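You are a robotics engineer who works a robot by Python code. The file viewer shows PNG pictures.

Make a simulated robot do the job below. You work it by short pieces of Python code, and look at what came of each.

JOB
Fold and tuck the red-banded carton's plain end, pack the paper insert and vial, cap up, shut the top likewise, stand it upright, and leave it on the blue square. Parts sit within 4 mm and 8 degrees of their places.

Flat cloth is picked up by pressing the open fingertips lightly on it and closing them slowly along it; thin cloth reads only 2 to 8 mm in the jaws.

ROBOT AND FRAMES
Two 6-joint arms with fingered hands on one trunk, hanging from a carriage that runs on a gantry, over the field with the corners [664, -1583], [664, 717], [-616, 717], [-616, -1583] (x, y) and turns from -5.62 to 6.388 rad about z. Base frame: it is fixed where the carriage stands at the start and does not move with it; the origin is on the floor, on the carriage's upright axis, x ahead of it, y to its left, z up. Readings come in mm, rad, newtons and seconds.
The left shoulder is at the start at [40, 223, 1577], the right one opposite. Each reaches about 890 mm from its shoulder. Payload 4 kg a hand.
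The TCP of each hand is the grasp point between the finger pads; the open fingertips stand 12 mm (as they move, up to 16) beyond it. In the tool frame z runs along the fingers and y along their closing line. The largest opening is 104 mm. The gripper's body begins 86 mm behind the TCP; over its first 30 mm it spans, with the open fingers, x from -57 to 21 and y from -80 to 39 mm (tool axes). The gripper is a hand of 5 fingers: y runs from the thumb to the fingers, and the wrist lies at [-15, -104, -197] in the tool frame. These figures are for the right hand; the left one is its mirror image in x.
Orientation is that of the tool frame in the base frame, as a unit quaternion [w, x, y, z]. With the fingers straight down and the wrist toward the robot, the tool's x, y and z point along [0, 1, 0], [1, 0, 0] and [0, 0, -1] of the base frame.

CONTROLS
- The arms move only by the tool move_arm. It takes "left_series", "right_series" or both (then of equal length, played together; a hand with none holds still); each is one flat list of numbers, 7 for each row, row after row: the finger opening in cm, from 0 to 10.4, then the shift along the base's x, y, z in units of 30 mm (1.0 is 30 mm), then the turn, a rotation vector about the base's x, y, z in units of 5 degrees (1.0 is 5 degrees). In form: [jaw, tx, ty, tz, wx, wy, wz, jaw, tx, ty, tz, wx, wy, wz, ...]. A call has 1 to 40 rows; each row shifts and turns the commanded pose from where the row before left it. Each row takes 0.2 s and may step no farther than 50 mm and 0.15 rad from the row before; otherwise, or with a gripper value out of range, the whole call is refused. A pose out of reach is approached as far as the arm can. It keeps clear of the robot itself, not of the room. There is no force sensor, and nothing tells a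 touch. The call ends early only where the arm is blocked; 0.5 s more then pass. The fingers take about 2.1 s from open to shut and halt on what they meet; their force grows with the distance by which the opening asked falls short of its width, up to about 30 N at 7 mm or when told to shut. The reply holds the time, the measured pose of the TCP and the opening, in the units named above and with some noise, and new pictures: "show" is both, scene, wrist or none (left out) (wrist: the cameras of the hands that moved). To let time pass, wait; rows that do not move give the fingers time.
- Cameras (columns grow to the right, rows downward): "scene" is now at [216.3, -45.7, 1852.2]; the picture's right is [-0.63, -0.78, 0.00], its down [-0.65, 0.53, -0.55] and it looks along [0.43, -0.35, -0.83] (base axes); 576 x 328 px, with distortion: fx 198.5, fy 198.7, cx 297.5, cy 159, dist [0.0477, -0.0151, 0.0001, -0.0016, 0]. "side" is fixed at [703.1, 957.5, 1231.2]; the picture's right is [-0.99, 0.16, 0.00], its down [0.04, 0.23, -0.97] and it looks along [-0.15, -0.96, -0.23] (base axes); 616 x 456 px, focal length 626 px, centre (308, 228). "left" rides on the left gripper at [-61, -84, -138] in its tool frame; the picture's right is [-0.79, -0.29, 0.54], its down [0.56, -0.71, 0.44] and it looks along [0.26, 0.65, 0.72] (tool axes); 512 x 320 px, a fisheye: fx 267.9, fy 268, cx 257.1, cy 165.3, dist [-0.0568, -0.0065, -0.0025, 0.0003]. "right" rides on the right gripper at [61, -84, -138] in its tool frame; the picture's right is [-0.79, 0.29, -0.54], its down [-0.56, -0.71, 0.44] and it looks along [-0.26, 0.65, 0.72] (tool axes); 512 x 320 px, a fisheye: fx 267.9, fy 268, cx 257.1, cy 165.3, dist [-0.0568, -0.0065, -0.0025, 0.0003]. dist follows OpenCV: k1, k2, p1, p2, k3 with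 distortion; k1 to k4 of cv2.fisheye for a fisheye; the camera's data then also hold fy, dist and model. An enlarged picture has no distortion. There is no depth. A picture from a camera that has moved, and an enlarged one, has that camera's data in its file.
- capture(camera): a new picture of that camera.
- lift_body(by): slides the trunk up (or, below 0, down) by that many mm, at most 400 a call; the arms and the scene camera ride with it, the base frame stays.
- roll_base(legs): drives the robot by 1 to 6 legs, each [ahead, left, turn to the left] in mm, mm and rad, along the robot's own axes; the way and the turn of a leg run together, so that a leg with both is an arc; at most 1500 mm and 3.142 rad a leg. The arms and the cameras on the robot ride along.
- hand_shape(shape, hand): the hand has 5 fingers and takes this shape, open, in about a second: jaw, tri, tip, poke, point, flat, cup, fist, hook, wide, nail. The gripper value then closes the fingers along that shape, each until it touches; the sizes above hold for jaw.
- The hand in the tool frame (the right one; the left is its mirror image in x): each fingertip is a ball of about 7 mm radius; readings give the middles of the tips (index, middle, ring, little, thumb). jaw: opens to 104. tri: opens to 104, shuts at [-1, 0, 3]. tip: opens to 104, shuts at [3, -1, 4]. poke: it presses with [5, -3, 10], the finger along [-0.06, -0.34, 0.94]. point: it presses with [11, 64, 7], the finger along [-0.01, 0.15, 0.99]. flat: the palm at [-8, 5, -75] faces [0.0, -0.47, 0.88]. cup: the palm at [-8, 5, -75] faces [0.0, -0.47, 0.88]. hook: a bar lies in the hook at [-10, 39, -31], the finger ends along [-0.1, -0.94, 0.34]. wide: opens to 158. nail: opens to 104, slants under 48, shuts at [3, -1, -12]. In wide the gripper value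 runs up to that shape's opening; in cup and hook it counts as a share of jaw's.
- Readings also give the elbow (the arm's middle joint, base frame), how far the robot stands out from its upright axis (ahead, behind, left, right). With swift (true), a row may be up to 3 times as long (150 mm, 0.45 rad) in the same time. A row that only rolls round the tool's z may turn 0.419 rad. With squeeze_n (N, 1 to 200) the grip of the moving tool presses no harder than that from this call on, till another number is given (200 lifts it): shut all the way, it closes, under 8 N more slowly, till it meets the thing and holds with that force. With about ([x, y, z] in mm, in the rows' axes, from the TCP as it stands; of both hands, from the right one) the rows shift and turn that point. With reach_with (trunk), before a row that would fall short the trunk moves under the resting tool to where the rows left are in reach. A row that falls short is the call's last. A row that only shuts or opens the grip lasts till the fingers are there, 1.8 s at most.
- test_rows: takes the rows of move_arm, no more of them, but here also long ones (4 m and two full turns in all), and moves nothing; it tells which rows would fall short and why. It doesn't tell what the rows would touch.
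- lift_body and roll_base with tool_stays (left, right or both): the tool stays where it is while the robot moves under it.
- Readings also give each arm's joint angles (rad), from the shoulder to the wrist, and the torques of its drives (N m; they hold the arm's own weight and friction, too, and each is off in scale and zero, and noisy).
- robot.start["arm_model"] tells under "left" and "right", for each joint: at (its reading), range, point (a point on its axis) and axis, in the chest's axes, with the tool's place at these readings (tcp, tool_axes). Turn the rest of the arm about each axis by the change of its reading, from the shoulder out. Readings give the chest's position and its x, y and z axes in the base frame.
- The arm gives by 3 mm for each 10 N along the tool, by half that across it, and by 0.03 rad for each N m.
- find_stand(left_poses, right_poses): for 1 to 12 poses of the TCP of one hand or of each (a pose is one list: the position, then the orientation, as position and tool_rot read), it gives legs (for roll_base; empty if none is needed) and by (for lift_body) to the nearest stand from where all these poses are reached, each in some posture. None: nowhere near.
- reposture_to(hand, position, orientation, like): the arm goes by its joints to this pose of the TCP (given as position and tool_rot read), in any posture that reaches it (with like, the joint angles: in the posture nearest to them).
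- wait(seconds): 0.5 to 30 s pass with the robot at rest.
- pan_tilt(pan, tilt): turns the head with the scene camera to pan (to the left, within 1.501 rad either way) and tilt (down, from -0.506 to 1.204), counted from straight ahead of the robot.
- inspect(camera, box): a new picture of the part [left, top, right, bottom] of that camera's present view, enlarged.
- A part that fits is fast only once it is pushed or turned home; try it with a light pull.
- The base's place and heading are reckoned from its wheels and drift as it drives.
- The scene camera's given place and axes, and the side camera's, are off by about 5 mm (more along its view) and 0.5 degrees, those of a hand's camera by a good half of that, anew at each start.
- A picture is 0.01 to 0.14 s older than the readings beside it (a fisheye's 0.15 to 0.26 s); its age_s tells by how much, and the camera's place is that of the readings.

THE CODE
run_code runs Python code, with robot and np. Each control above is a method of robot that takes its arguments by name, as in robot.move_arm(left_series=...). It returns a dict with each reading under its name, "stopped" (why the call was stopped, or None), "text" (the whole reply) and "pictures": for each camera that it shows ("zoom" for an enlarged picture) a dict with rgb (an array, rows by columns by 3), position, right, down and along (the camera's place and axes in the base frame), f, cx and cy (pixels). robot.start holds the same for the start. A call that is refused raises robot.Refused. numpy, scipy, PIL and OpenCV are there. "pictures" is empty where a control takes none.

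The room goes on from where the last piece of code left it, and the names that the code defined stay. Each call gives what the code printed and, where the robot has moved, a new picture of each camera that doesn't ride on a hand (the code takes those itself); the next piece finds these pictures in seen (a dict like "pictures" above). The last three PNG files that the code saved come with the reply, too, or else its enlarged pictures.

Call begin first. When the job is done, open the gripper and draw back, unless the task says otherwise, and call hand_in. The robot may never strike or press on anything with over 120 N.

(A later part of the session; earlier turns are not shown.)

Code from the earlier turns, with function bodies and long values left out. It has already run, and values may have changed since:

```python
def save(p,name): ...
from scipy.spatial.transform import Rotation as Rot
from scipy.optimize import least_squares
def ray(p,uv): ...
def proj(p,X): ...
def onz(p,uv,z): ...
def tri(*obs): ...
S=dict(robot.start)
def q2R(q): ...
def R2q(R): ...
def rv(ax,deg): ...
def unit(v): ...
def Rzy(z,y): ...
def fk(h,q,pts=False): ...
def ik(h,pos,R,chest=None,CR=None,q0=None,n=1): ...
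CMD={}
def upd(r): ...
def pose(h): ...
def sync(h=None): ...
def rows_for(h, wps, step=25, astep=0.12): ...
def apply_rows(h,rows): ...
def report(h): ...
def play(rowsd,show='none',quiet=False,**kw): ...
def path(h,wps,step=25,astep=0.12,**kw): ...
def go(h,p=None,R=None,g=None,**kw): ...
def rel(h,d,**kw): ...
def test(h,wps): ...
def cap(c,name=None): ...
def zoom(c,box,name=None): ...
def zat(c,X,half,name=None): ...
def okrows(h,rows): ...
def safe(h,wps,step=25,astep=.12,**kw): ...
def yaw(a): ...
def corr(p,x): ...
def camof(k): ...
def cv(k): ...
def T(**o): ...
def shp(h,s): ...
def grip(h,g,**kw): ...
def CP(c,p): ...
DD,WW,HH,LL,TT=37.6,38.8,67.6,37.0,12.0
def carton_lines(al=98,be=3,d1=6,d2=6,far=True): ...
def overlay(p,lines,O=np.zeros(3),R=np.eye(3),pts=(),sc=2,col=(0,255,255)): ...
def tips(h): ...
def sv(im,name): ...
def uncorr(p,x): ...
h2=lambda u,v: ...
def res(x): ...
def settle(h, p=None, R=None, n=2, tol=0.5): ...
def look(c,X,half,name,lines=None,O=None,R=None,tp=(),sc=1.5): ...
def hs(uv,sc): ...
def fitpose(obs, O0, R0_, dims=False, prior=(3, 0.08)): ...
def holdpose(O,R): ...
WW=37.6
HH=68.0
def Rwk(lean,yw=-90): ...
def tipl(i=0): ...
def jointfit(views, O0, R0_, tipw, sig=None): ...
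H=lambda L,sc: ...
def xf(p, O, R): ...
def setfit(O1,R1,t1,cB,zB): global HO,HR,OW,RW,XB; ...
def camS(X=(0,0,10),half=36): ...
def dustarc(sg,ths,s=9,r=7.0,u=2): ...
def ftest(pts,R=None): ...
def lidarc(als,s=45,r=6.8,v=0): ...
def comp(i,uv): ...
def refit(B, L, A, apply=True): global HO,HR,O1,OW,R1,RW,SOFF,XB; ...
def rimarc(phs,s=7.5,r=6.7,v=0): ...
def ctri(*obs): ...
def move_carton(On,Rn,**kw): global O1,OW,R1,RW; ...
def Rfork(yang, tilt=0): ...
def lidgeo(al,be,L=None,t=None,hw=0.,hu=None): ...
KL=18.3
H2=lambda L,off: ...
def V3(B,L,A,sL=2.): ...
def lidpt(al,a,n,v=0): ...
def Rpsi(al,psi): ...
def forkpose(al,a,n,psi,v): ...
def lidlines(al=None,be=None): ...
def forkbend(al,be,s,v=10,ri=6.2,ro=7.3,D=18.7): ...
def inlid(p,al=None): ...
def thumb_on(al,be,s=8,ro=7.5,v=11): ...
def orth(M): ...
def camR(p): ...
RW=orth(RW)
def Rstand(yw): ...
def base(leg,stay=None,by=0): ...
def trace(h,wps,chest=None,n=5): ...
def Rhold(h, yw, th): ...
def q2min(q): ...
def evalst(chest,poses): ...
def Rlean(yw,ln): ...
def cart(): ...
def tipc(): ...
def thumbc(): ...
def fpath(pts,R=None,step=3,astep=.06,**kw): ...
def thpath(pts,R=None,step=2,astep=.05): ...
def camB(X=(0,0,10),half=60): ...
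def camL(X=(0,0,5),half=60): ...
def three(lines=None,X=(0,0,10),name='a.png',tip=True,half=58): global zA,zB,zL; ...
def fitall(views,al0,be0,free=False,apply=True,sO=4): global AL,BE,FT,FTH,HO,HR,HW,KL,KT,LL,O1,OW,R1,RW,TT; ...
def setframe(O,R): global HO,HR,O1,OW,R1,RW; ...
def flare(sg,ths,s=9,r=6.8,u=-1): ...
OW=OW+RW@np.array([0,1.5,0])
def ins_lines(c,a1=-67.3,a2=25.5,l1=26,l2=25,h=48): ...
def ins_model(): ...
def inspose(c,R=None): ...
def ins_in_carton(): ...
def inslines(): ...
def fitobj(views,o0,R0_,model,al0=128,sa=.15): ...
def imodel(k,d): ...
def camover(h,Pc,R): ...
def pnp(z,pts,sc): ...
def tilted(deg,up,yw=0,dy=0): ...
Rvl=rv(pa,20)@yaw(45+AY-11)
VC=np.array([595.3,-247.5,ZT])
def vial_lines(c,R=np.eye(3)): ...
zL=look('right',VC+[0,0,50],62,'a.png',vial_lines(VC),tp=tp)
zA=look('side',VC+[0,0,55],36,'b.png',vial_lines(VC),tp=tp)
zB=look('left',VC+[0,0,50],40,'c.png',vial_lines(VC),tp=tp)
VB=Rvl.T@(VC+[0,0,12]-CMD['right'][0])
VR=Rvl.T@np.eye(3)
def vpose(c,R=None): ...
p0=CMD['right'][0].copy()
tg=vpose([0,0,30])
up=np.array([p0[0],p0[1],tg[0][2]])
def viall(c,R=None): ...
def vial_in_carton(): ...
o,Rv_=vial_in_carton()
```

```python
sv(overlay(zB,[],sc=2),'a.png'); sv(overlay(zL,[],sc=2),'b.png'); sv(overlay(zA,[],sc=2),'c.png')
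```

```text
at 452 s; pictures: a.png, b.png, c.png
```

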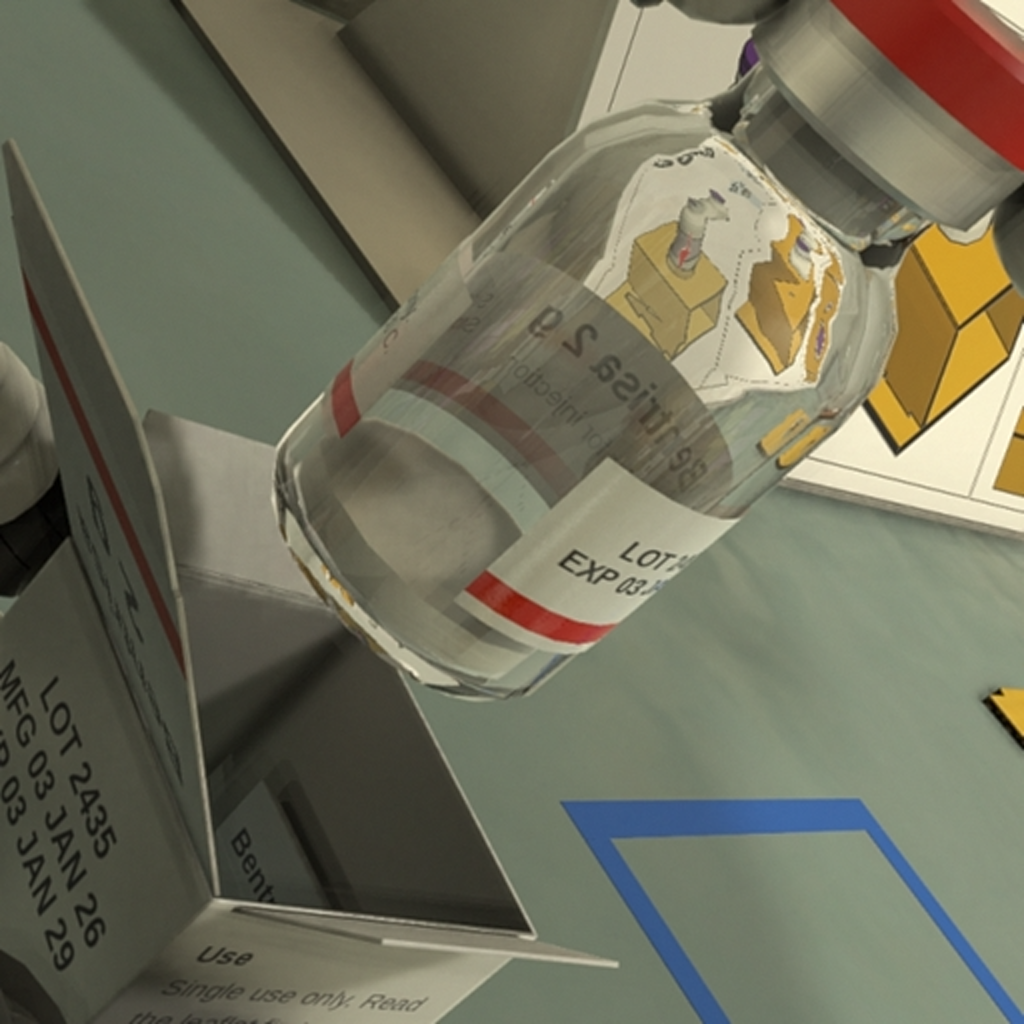

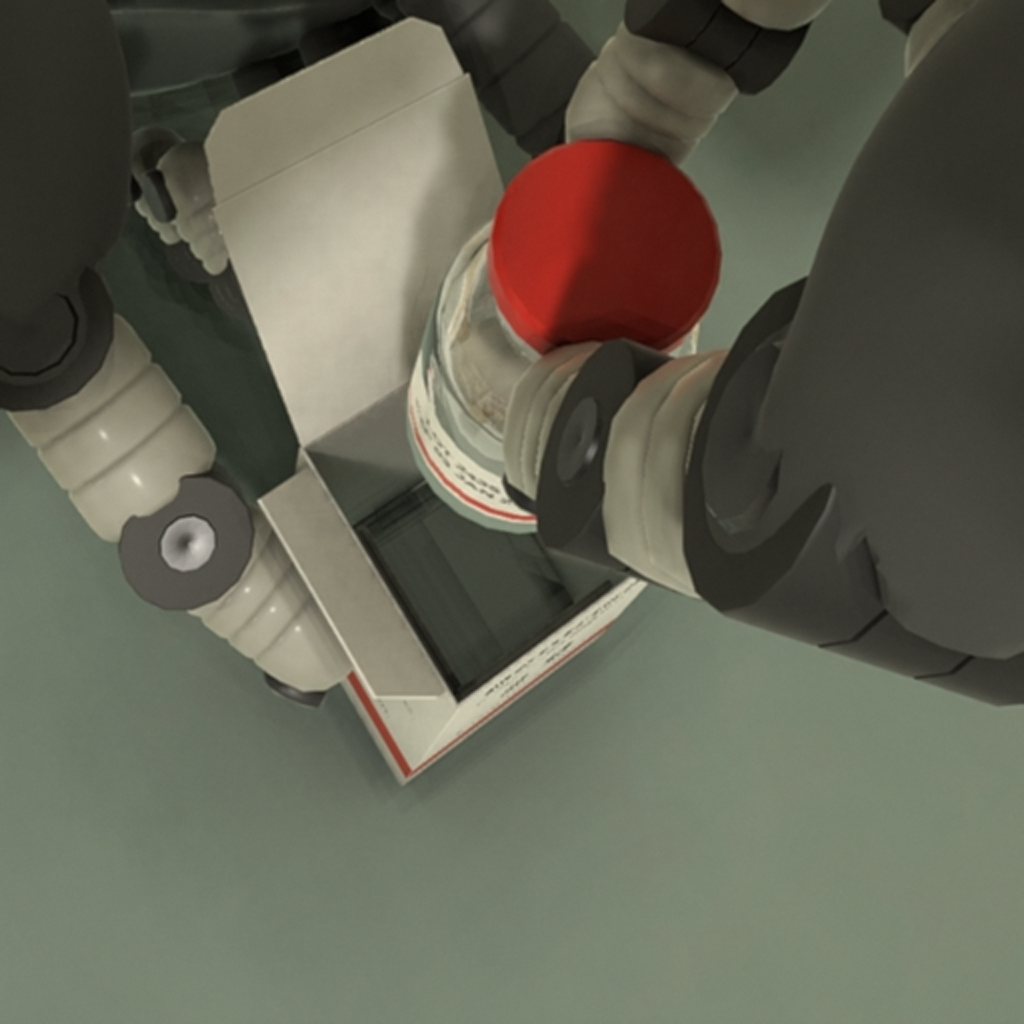

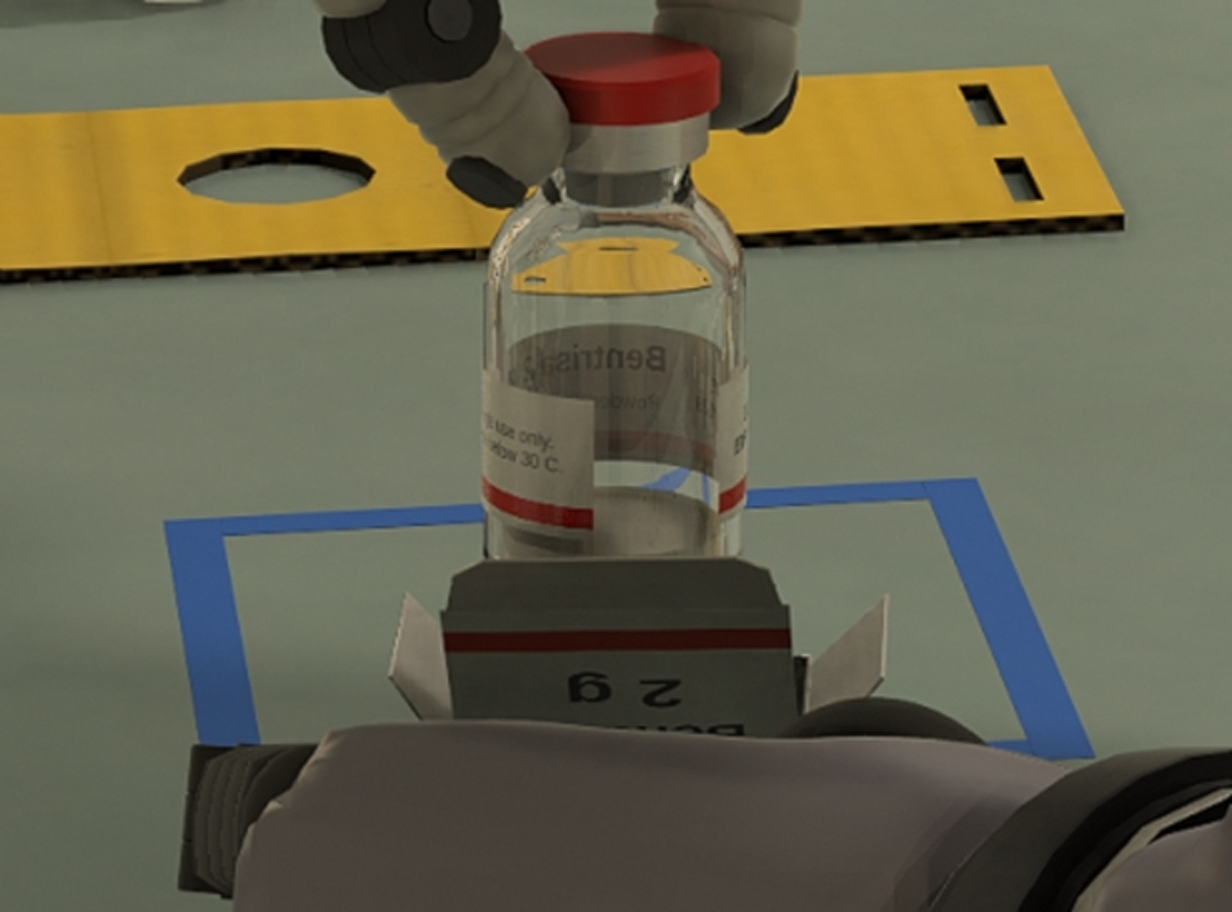

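```python
def fitvial(views,o0,R0_,al0=130,sc=2):
    n=len(views); tt=np.linspace(0,2*np.pi,361)
    def cams(x): return [corr(v[0],x[8+6*i:14+6*i]) for i,v in enumerate(views)]
    def f(x):
        R=Rot.from_rotvec([x[3],x[4],0]).as_matrix()@R0_; O=o0+x[:3]; o=[]; C,Tp=lidgeo(al0+x[5],3); a=R[:,2]
        for p,v in zip(cams(x),views):
            for k,uv in v[2]:
                uv=np.array(hs(uv,sc))
                if k=='s':
                    c,d=ray(p,uv); nn=unit(np.cross(d,a)); dist=abs((O-c)@nn); o.append([(dist-14.75-x[6])*p['f']/np.linalg.norm(O-c)])
                elif k[0]=='r':
                    X=np.c_[k[1]*np.cos(tt),k[1]*np.sin(tt),k[2]+0*tt]@R.T+O; P=proj(p,X); j=np.argmin(np.linalg.norm(P[:-1]-uv,axis=1)); t=unit(P[j+1]-P[j]); o.append([(uv-P[j])@np.array([-t[1],t[0]])])
                elif k[0]=='c': o.append(proj(p,C+[0,k[1]*KL,0])[0]-uv)
                else: o.append(proj(p,np.array([k[0]*DD/2,k[1]*WW/2,-k[2]*HH]))[0]-uv)
        pr=[np.r_[x[8+6*i:11+6*i]/v[1],x[11+6*i:14+6*i]/.004] for i,v in enumerate(views)]
        return np.r_[np.concatenate(o),x[:3]/10,x[3:5]/.1,x[5]/10,x[6]/.4,x[7],np.concatenate(pr)]
    s=least_squares(f,np.zeros(8+6*n)); x=s.x
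    print('shift',x[:3],'rot',np.degrees(x[3:5]),'al',al0+x[5],'dr',x[6]); print('res',s.fun[:-(8+6*n)].round(1)); print('cams',x[8:].reshape(-1,6)[:,:3])
    return o0+x[:3],Rot.from_rotvec([x[3],x[4],0]).as_matrix()@R0_,cams(x)
TOP=('r',11.5,58.3); LOW=('r',11.5,53)
vB=[((-1,-1,0),(215,897)),((1,-1,0),(535,936)),(('c',-1),(181,592)),('s',(280,445)),('s',(400,306)),('s',(560,145)),('s',(540,684)),('s',(738,520)),('s',(850,412)),(LOW,(880,58)),(LOW,(1020,168))]
vL=[((-1,-1,0),(302,449)),((1,-1,0),(458,702)),((1,-1,1),(405,783)),(('c',-1),(215,207)),(('c',1),(470,74)),(TOP,(720,258)),(TOP,(600,141)),('s',(412,385)),('s',(440,292))]
vA=[(('c',1),(441,611)),(('c',-1),(790,605)),((1,-1,0),(809,656)),('s',(484,300)),('s',(484,540)),('s',(746,300)),('s',(745,520)),(TOP,(625,32)),(TOP,(719,58))]
o,Rv_=vial_in_carton()
o2,R2,cs=fitvial([(zB,1.,vB),(zL,2.,vL),(zA,1.5,vA)],o,Rv_)
print(o,o2,Rv_[:,2],R2[:,2])
ims=[overlay(c,carton_lines(130,3,-44,-44)+viall(o2,R2),sc=1.25) for c in cs[:2]]
sv(np.hstack(ims),'a.png')
```

```text
shift [-2.8   2.    2.64] rot [0.73 1.1 ] al 130.22409423082533 dr -0.27932198068671027
res [-1.8  0.8  0.6 -2.4  0.7  0.6 -0.5  2.7 -0.9 -1.3  2.  -1.  -4.6  4.4  0.5 -1.2 -0.  -0.9  0.9  0.8 -0.5  1.4 -0.9  1.  -1.1 -0.7 -0.9 -0.3 -0.6
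  0.4  0.8  0.6 -0.1 -1.5 -0.4 -0.2 -0.1 -0.   0.6 -0.3]
cams [[ 0.61  0.63  1.68]
 [ 0.61 -2.44  0.84]
 [ 0.15  0.84 -0.1 ]]
[-0.  0. 16.] [-2.8   2.   18.64] [ 0.02 -0.01  1.  ] [ 0.04 -0.02  1.  ]
at 452 s; pictures: a.png
```

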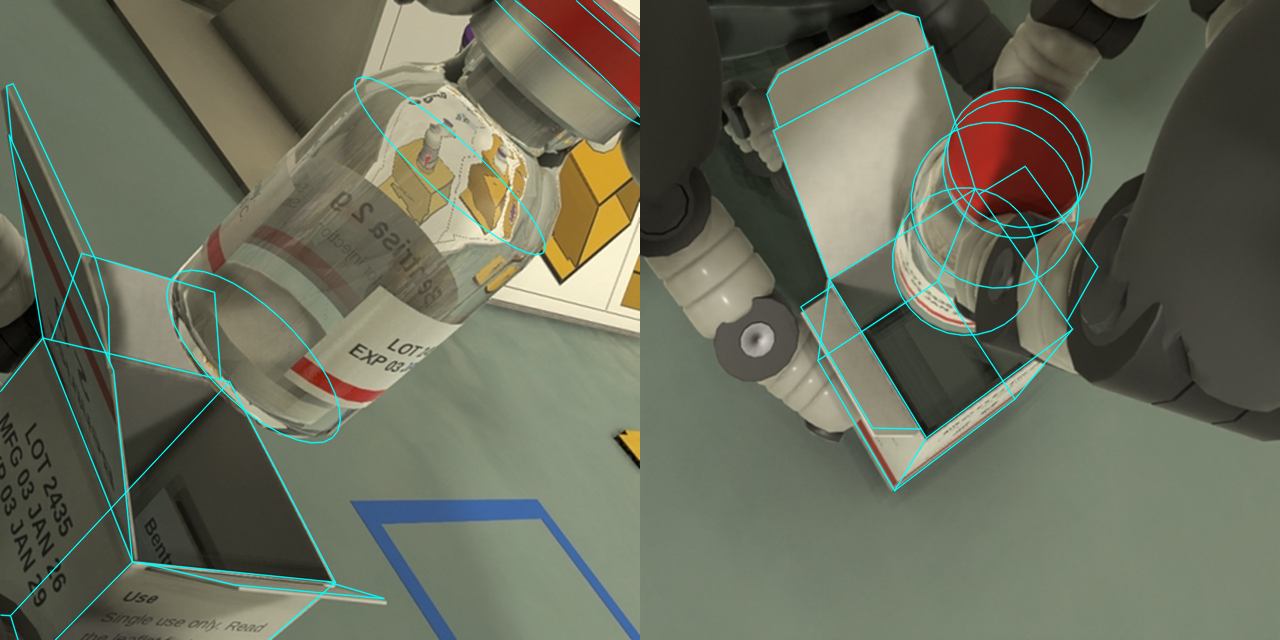

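```python
p,R=CMD['right']; VB=R.T@(OW+RW@o2-p); VR=R.T@RW@R2
def vgo(cs,step=2): return safe('right',[vpose(c) for c in cs],step=step,quiet=True)
vgo([(-1.2,1.2,10),(-1.2,1.2,3)],step=3)
o,Rv_=vial_in_carton()
three(carton_lines(130,3,-44,-44)+viall(o,Rv_),(0,0,15),'a.png',tip=False,half=60)
vgo([(-1.2,1.2,-7)])
o,Rv_=vial_in_carton()
three(carton_lines(130,3,-44,-44)+viall(o,Rv_),(0,0,15),'b.png',tip=False,half=60)
print(S['right_gripper_width'])
```

```text
14.6
at 456 s; pictures: scene, side, a.png, b.png
```

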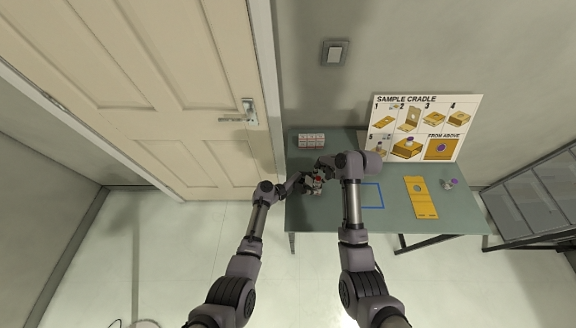

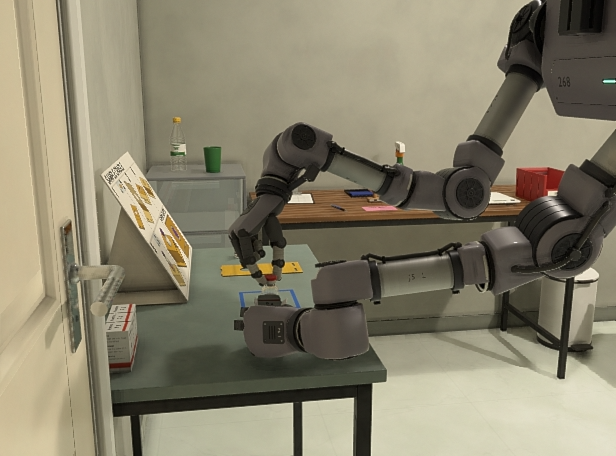

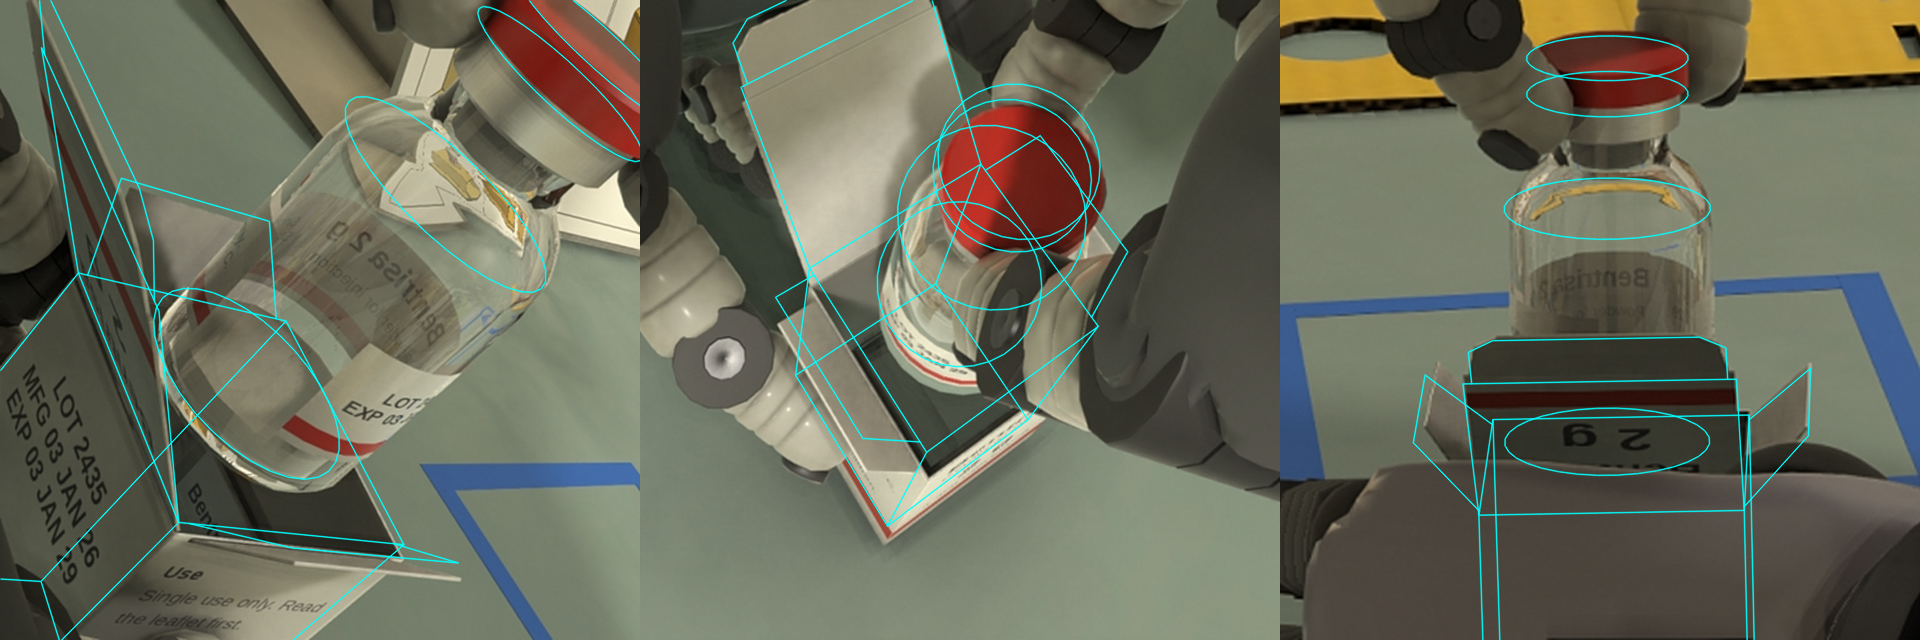

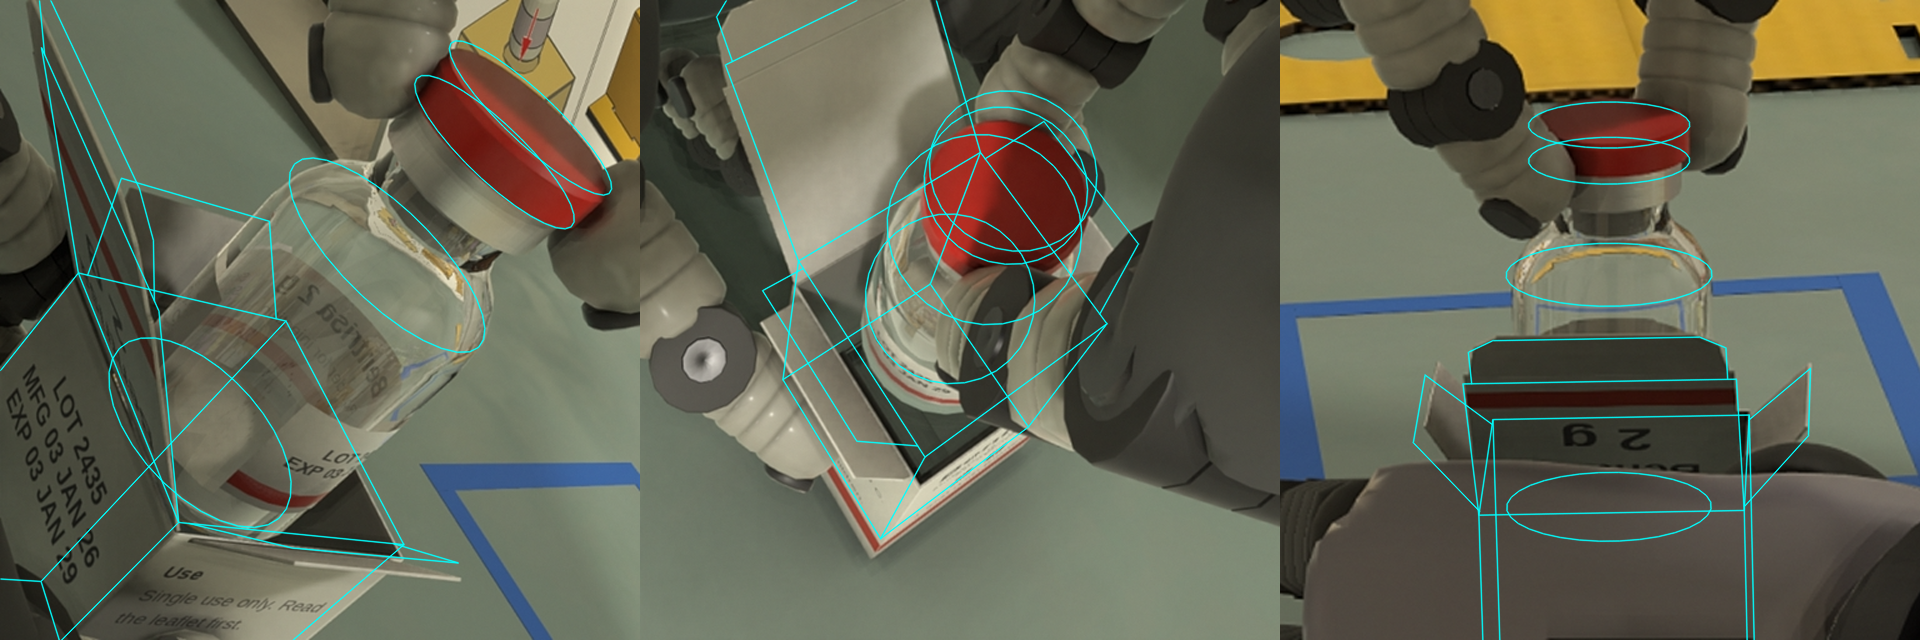

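```python
vgo([(-3.0,3.3,-10),(-3.0,3.3,-15)])
o,Rv_=vial_in_carton()
three(carton_lines(130,3,-44,-44)+viall(o,Rv_),(0,0,5),'a.png',tip=False,half=50)
sv(overlay(camL((8,-8,-10),26),[],sc=1.8),'b.png')
sv(overlay(camB((8,-8,-10),30),[],sc=1.8),'c.png')
```

```text
at 459 s; pictures: scene, side, a.png, b.png, c.png
```

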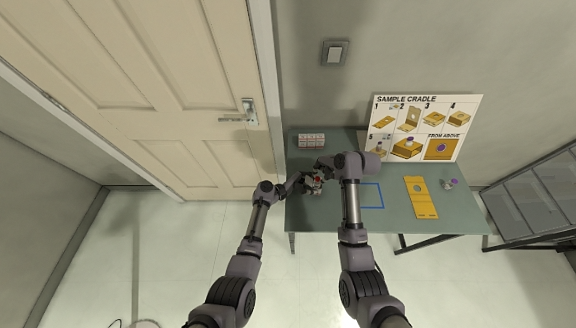

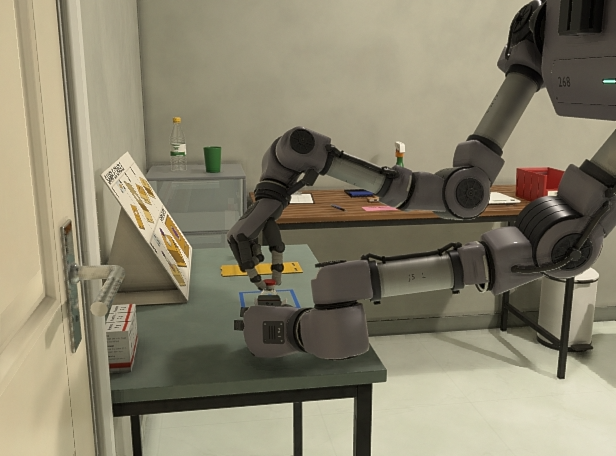

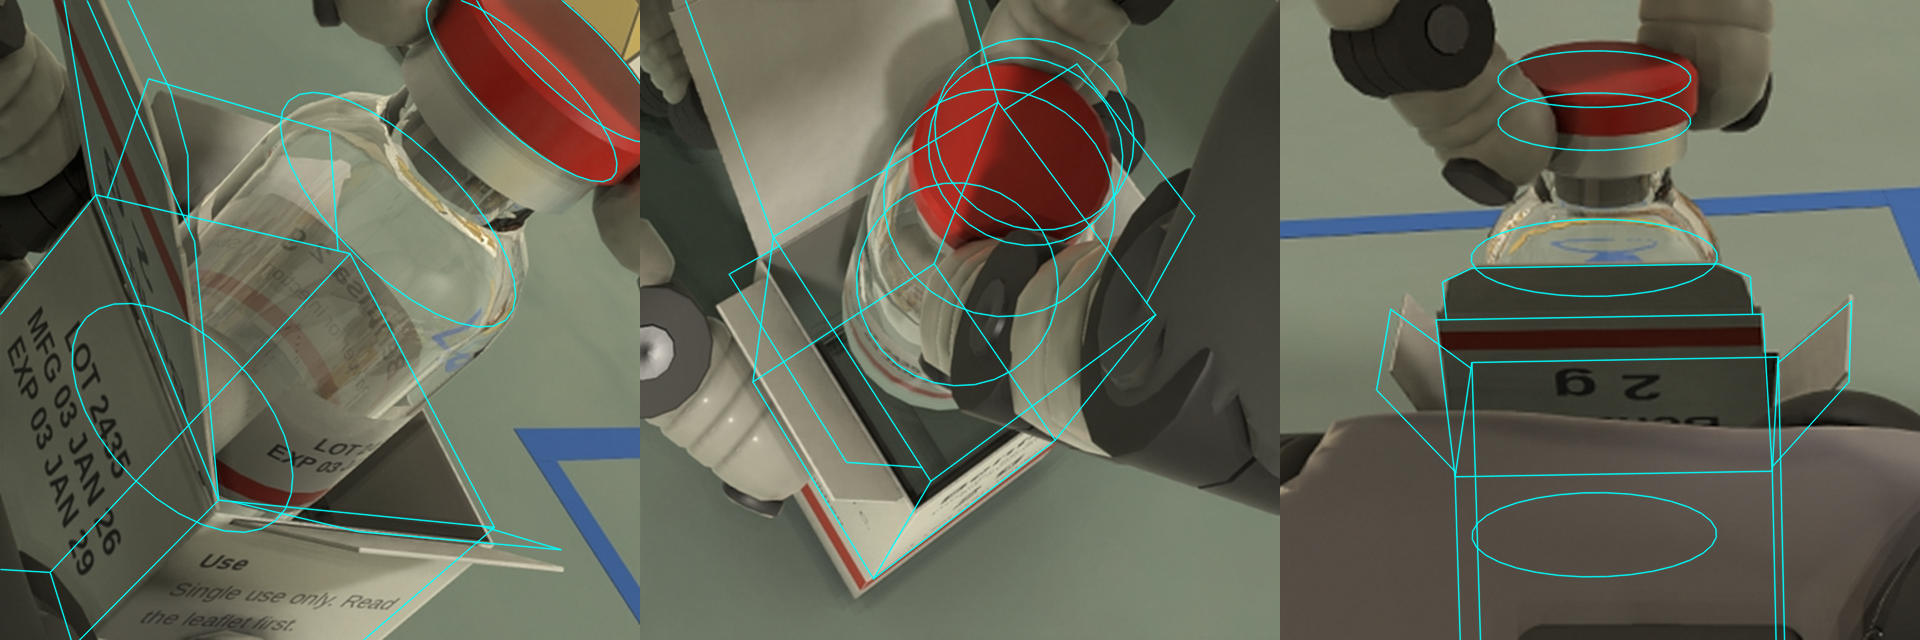

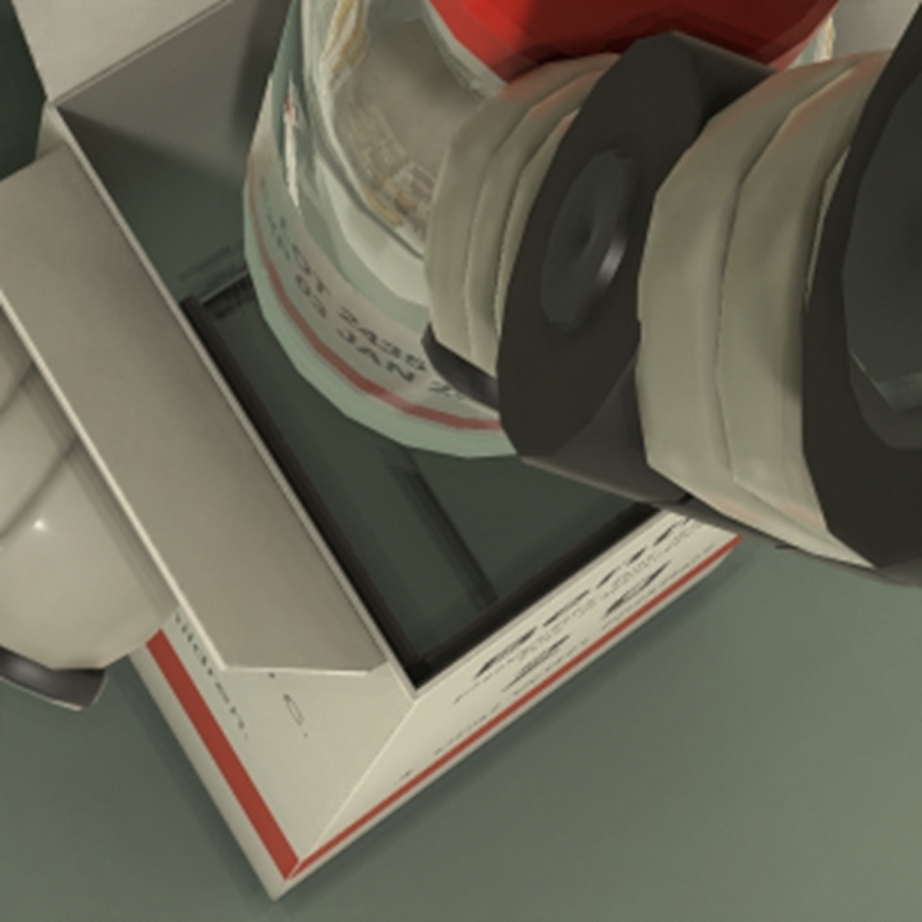

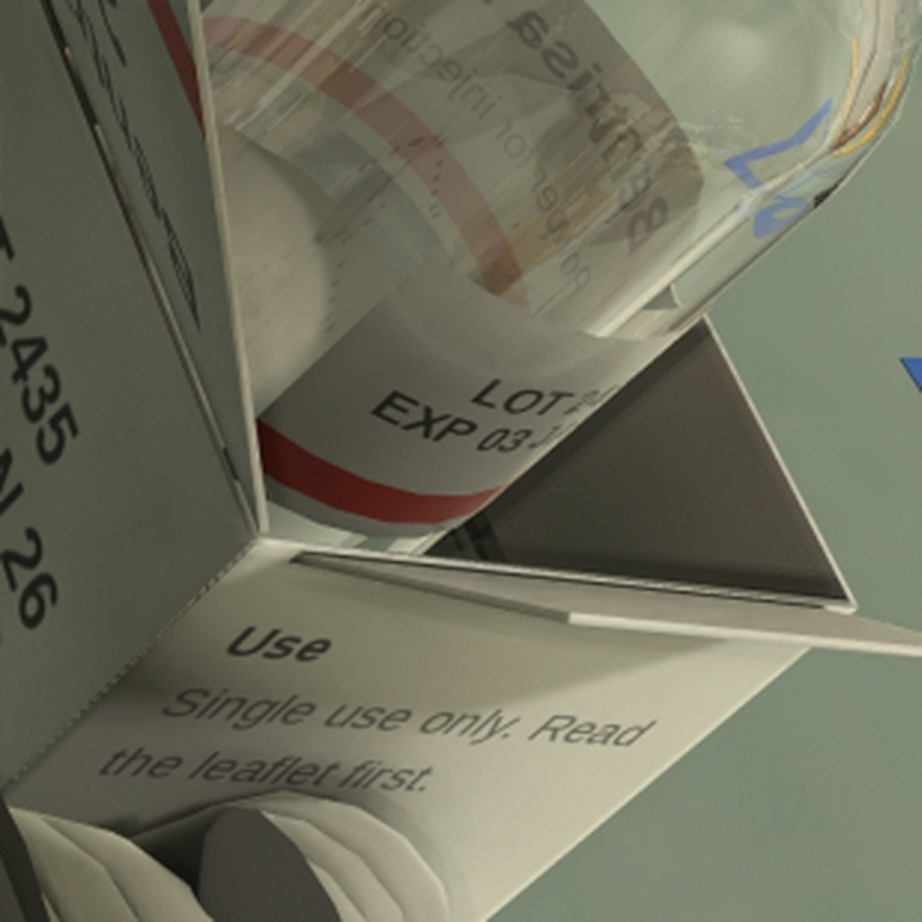

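```python
vgo([(-3.0,3.7,-17),(-3.0,3.7,-27)],step=1.5)
o,Rv_=vial_in_carton()
three(carton_lines(130,3,-44,-44)+viall(o,Rv_),(0,0,5),'a.png',tip=False,half=50)
sv(overlay(camL((8,-8,-10),26),[],sc=1.8),'b.png'); print(S['right_gripper_width'],S['left_gripper_width'])
```

```text
15.4 36.4
at 462 s; pictures: scene, side, a.png, b.png
```

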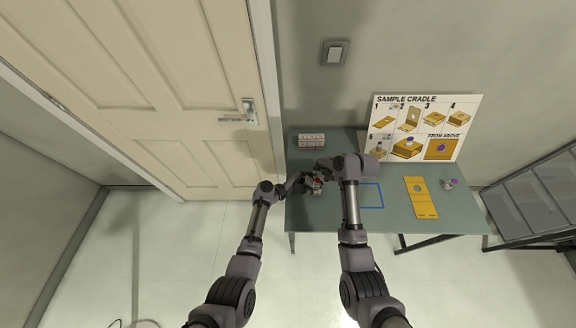

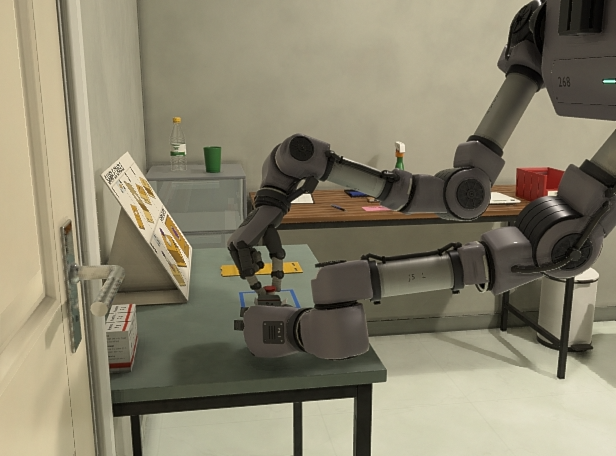

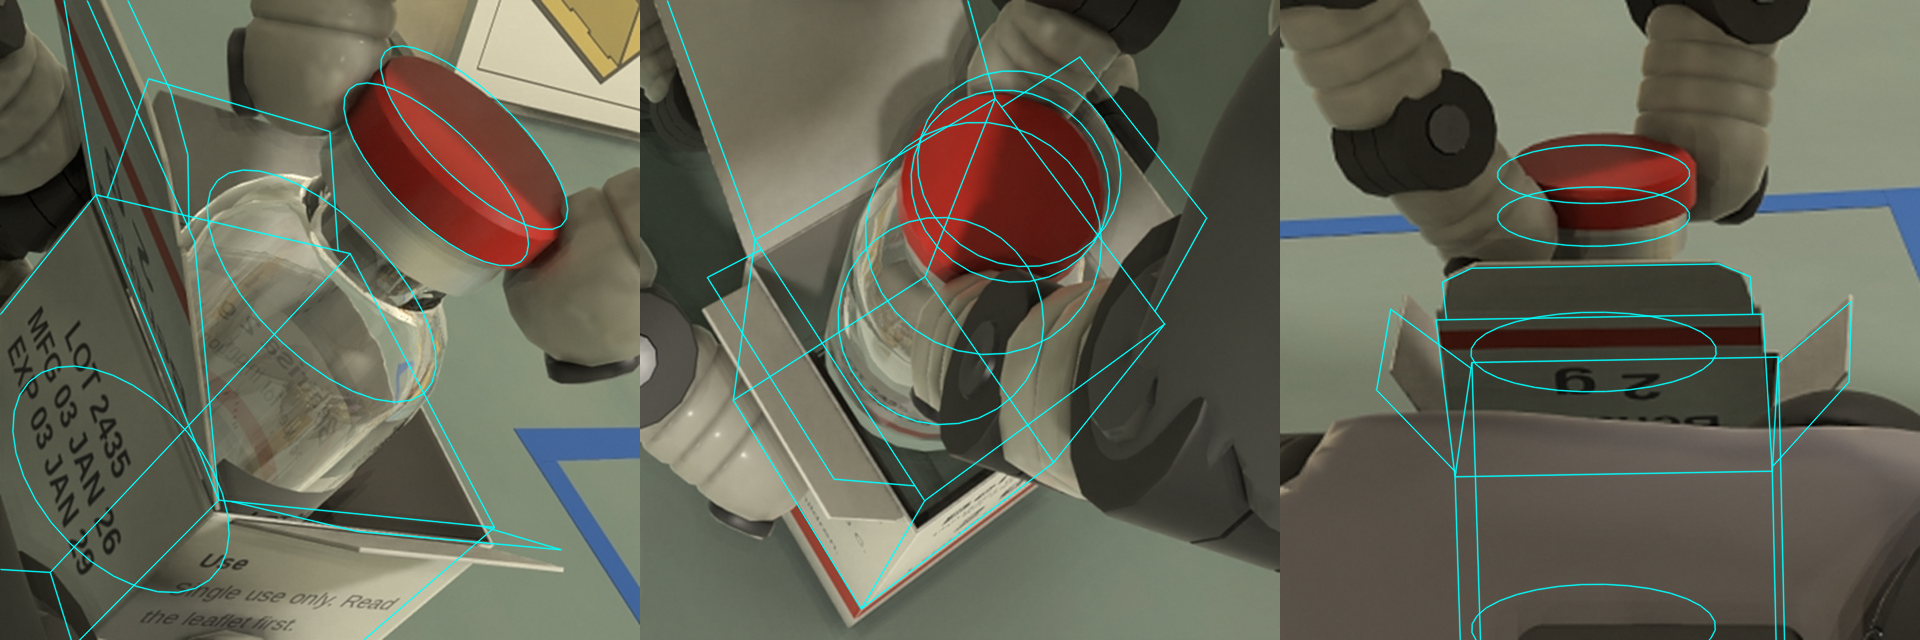

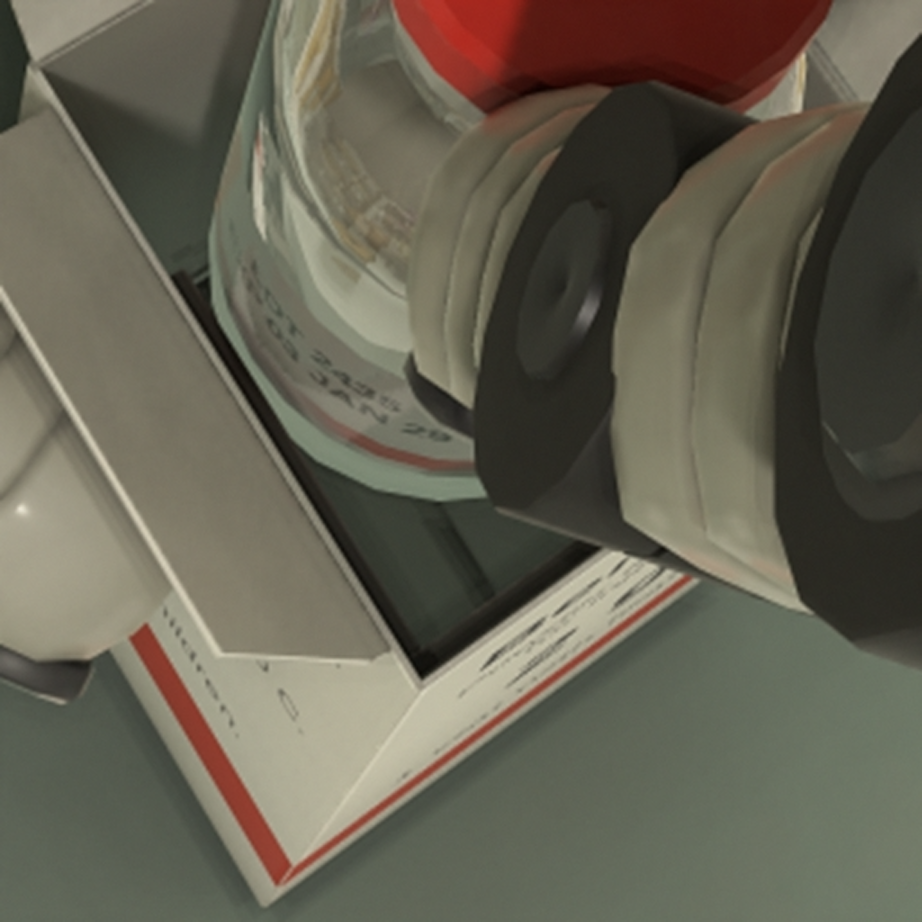

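```python
vgo([(-1.6,3.0,-33),(-0.8,2.5,-42)],step=1.5)
o,Rv_=vial_in_carton()
three(carton_lines(130,3,-44,-44)+viall(o,Rv_),(0,0,5),'a.png',tip=False,half=50)
print(S['right_gripper_width'],S['left_gripper_width'], (tips('right')[[0,4]]-OW)@RW)
```

```text
15.8 36.4 [[-11.76  12.19   9.83]
 [ 11.9   -9.27  11.71]]
at 465 s; pictures: scene, side, a.png
```

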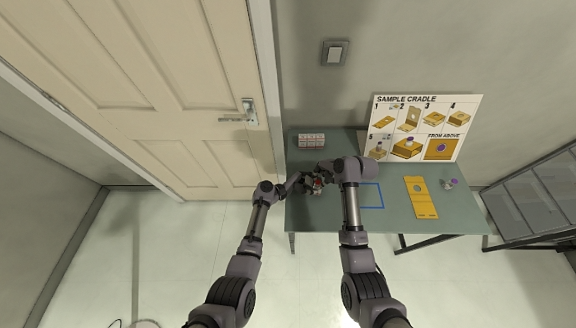

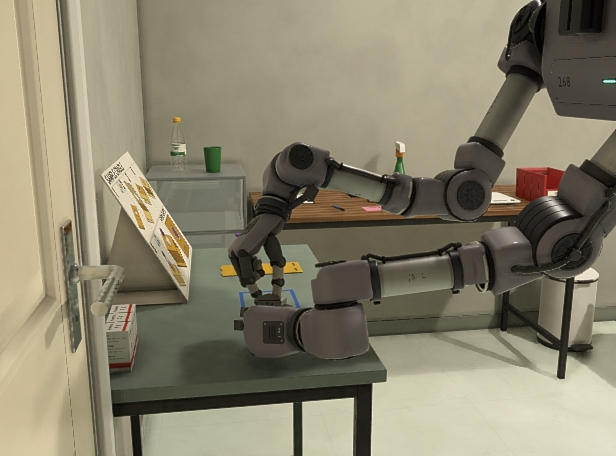

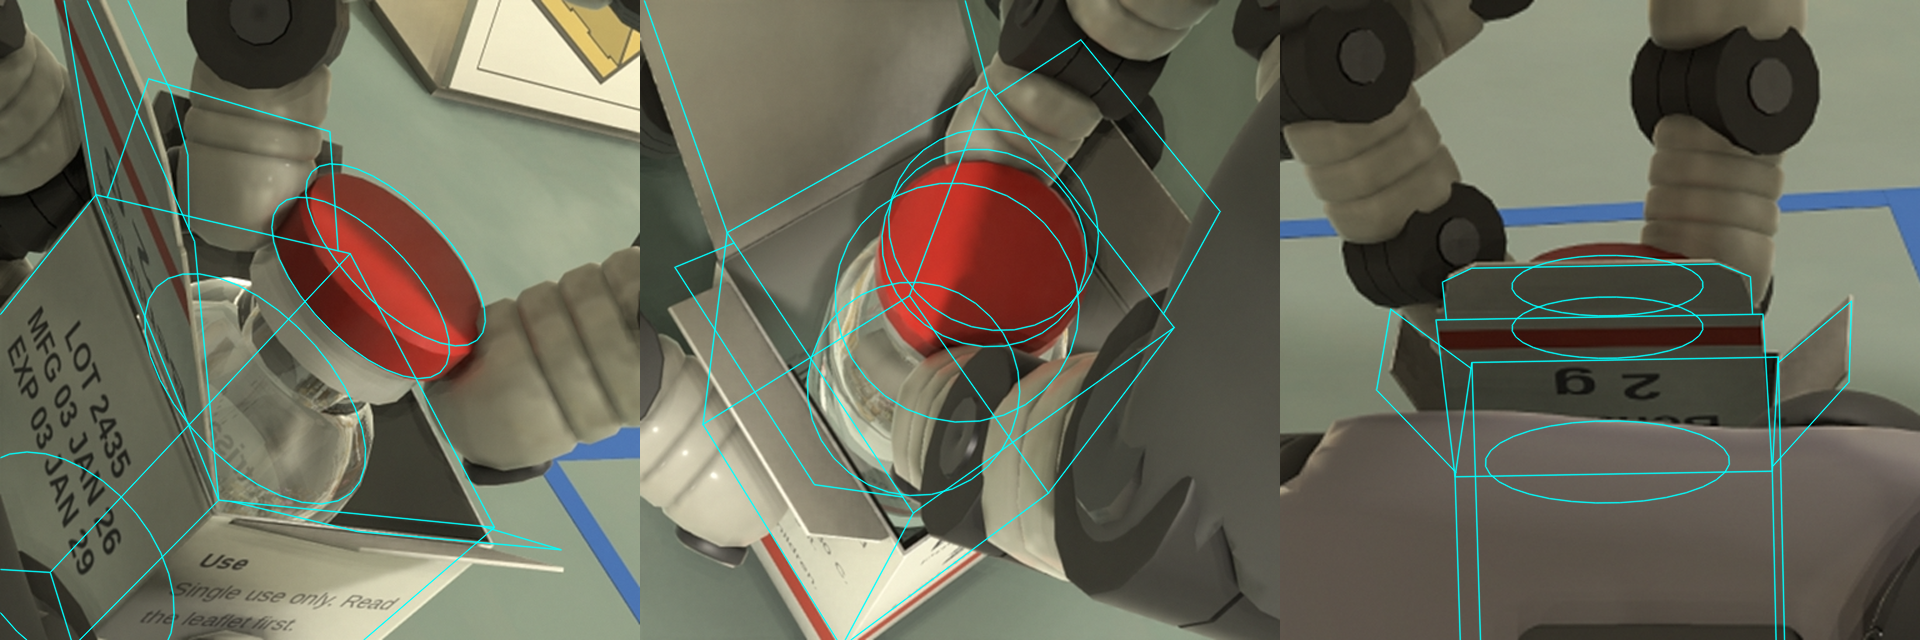

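```python
vgo([(0.3,2.2,-47)],step=1.2)
o,Rv_=vial_in_carton()
three(carton_lines(130,3,-44,-44)[:1]+viall(o,Rv_),(0,0,5),'a.png',tip=False,half=50)
print(S['right_gripper_width'],S['left_gripper_width'], (tips('right')[[0,4]]-OW)@RW)
```

```text
15.6 36.4 [[-10.12  11.48   5.29]
 [ 13.54  -9.98   7.17]]
at 468 s; pictures: scene, side, a.png
```

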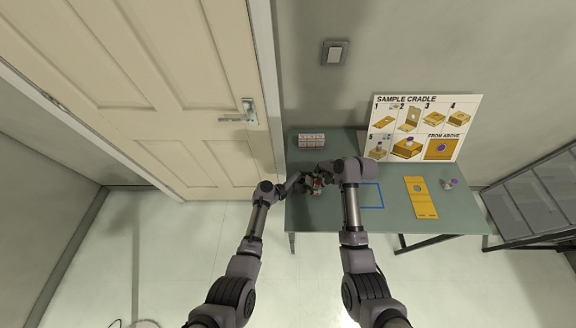

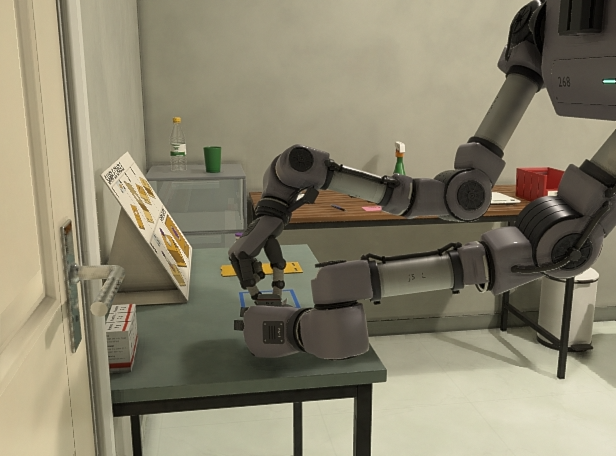

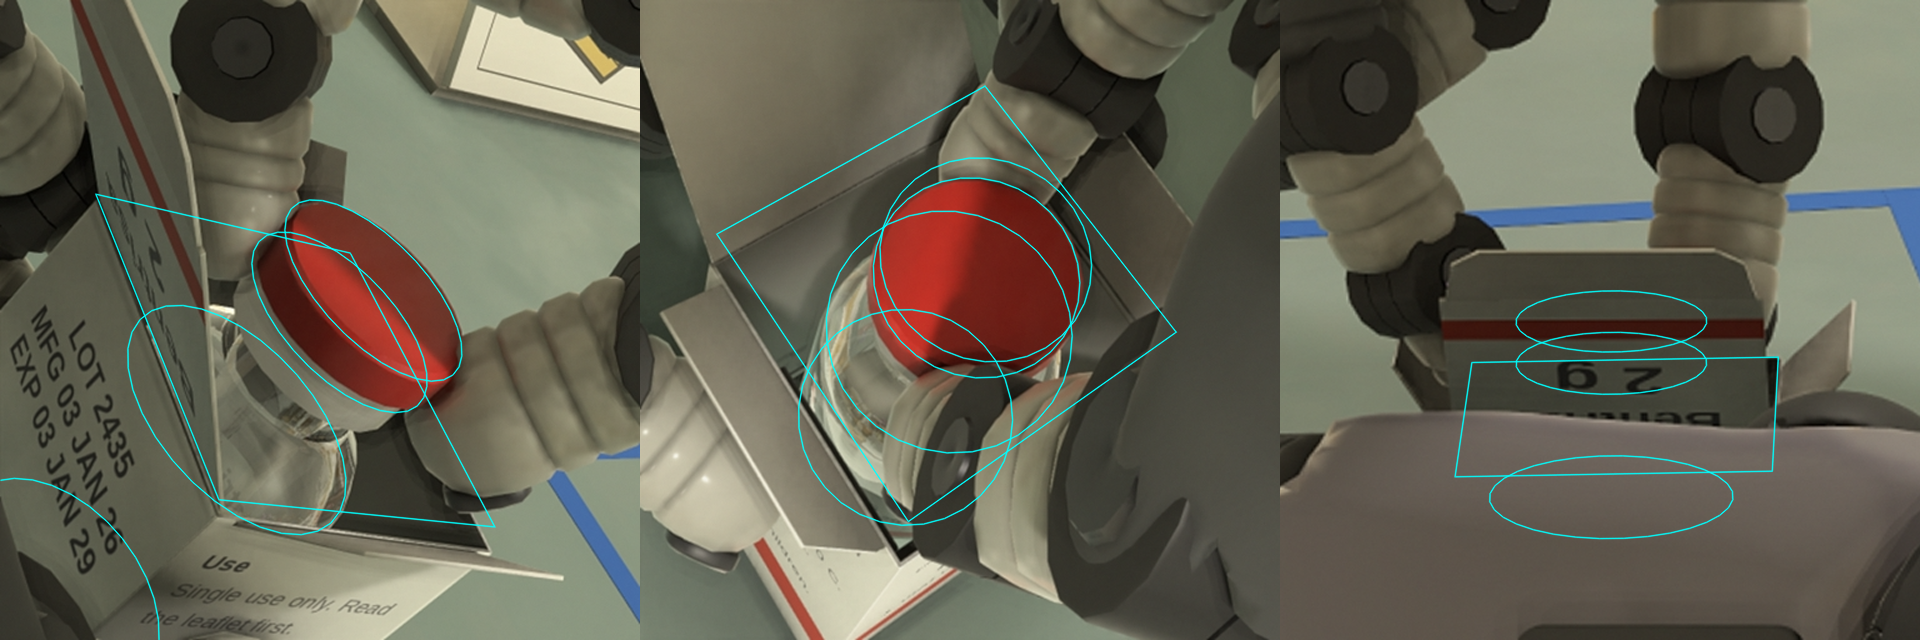

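```python
vgo([(-0.4,2.2,-46.5)],step=1.2)
play({'right':[[g/10,0,0,0,0,0,0] for g in (13,16.1,19.2)]},quiet=True); upd(robot.wait(seconds=.5)); print(S['right_gripper_width'])
sv(overlay(camB((0,0,0),50),[],sc=1.3),'a.png')
grip('right',23); upd(robot.wait(seconds=.5)); print(S['right_gripper_width'])
sv(overlay(camB((0,0,0),50),[],sc=1.3),'b.png'); sv(overlay(camL((0,0,0),50),[],sc=1.3),'c.png')
```

```text
17.9
21.4
at 471 s; pictures: scene, side, a.png, b.png, c.png
```

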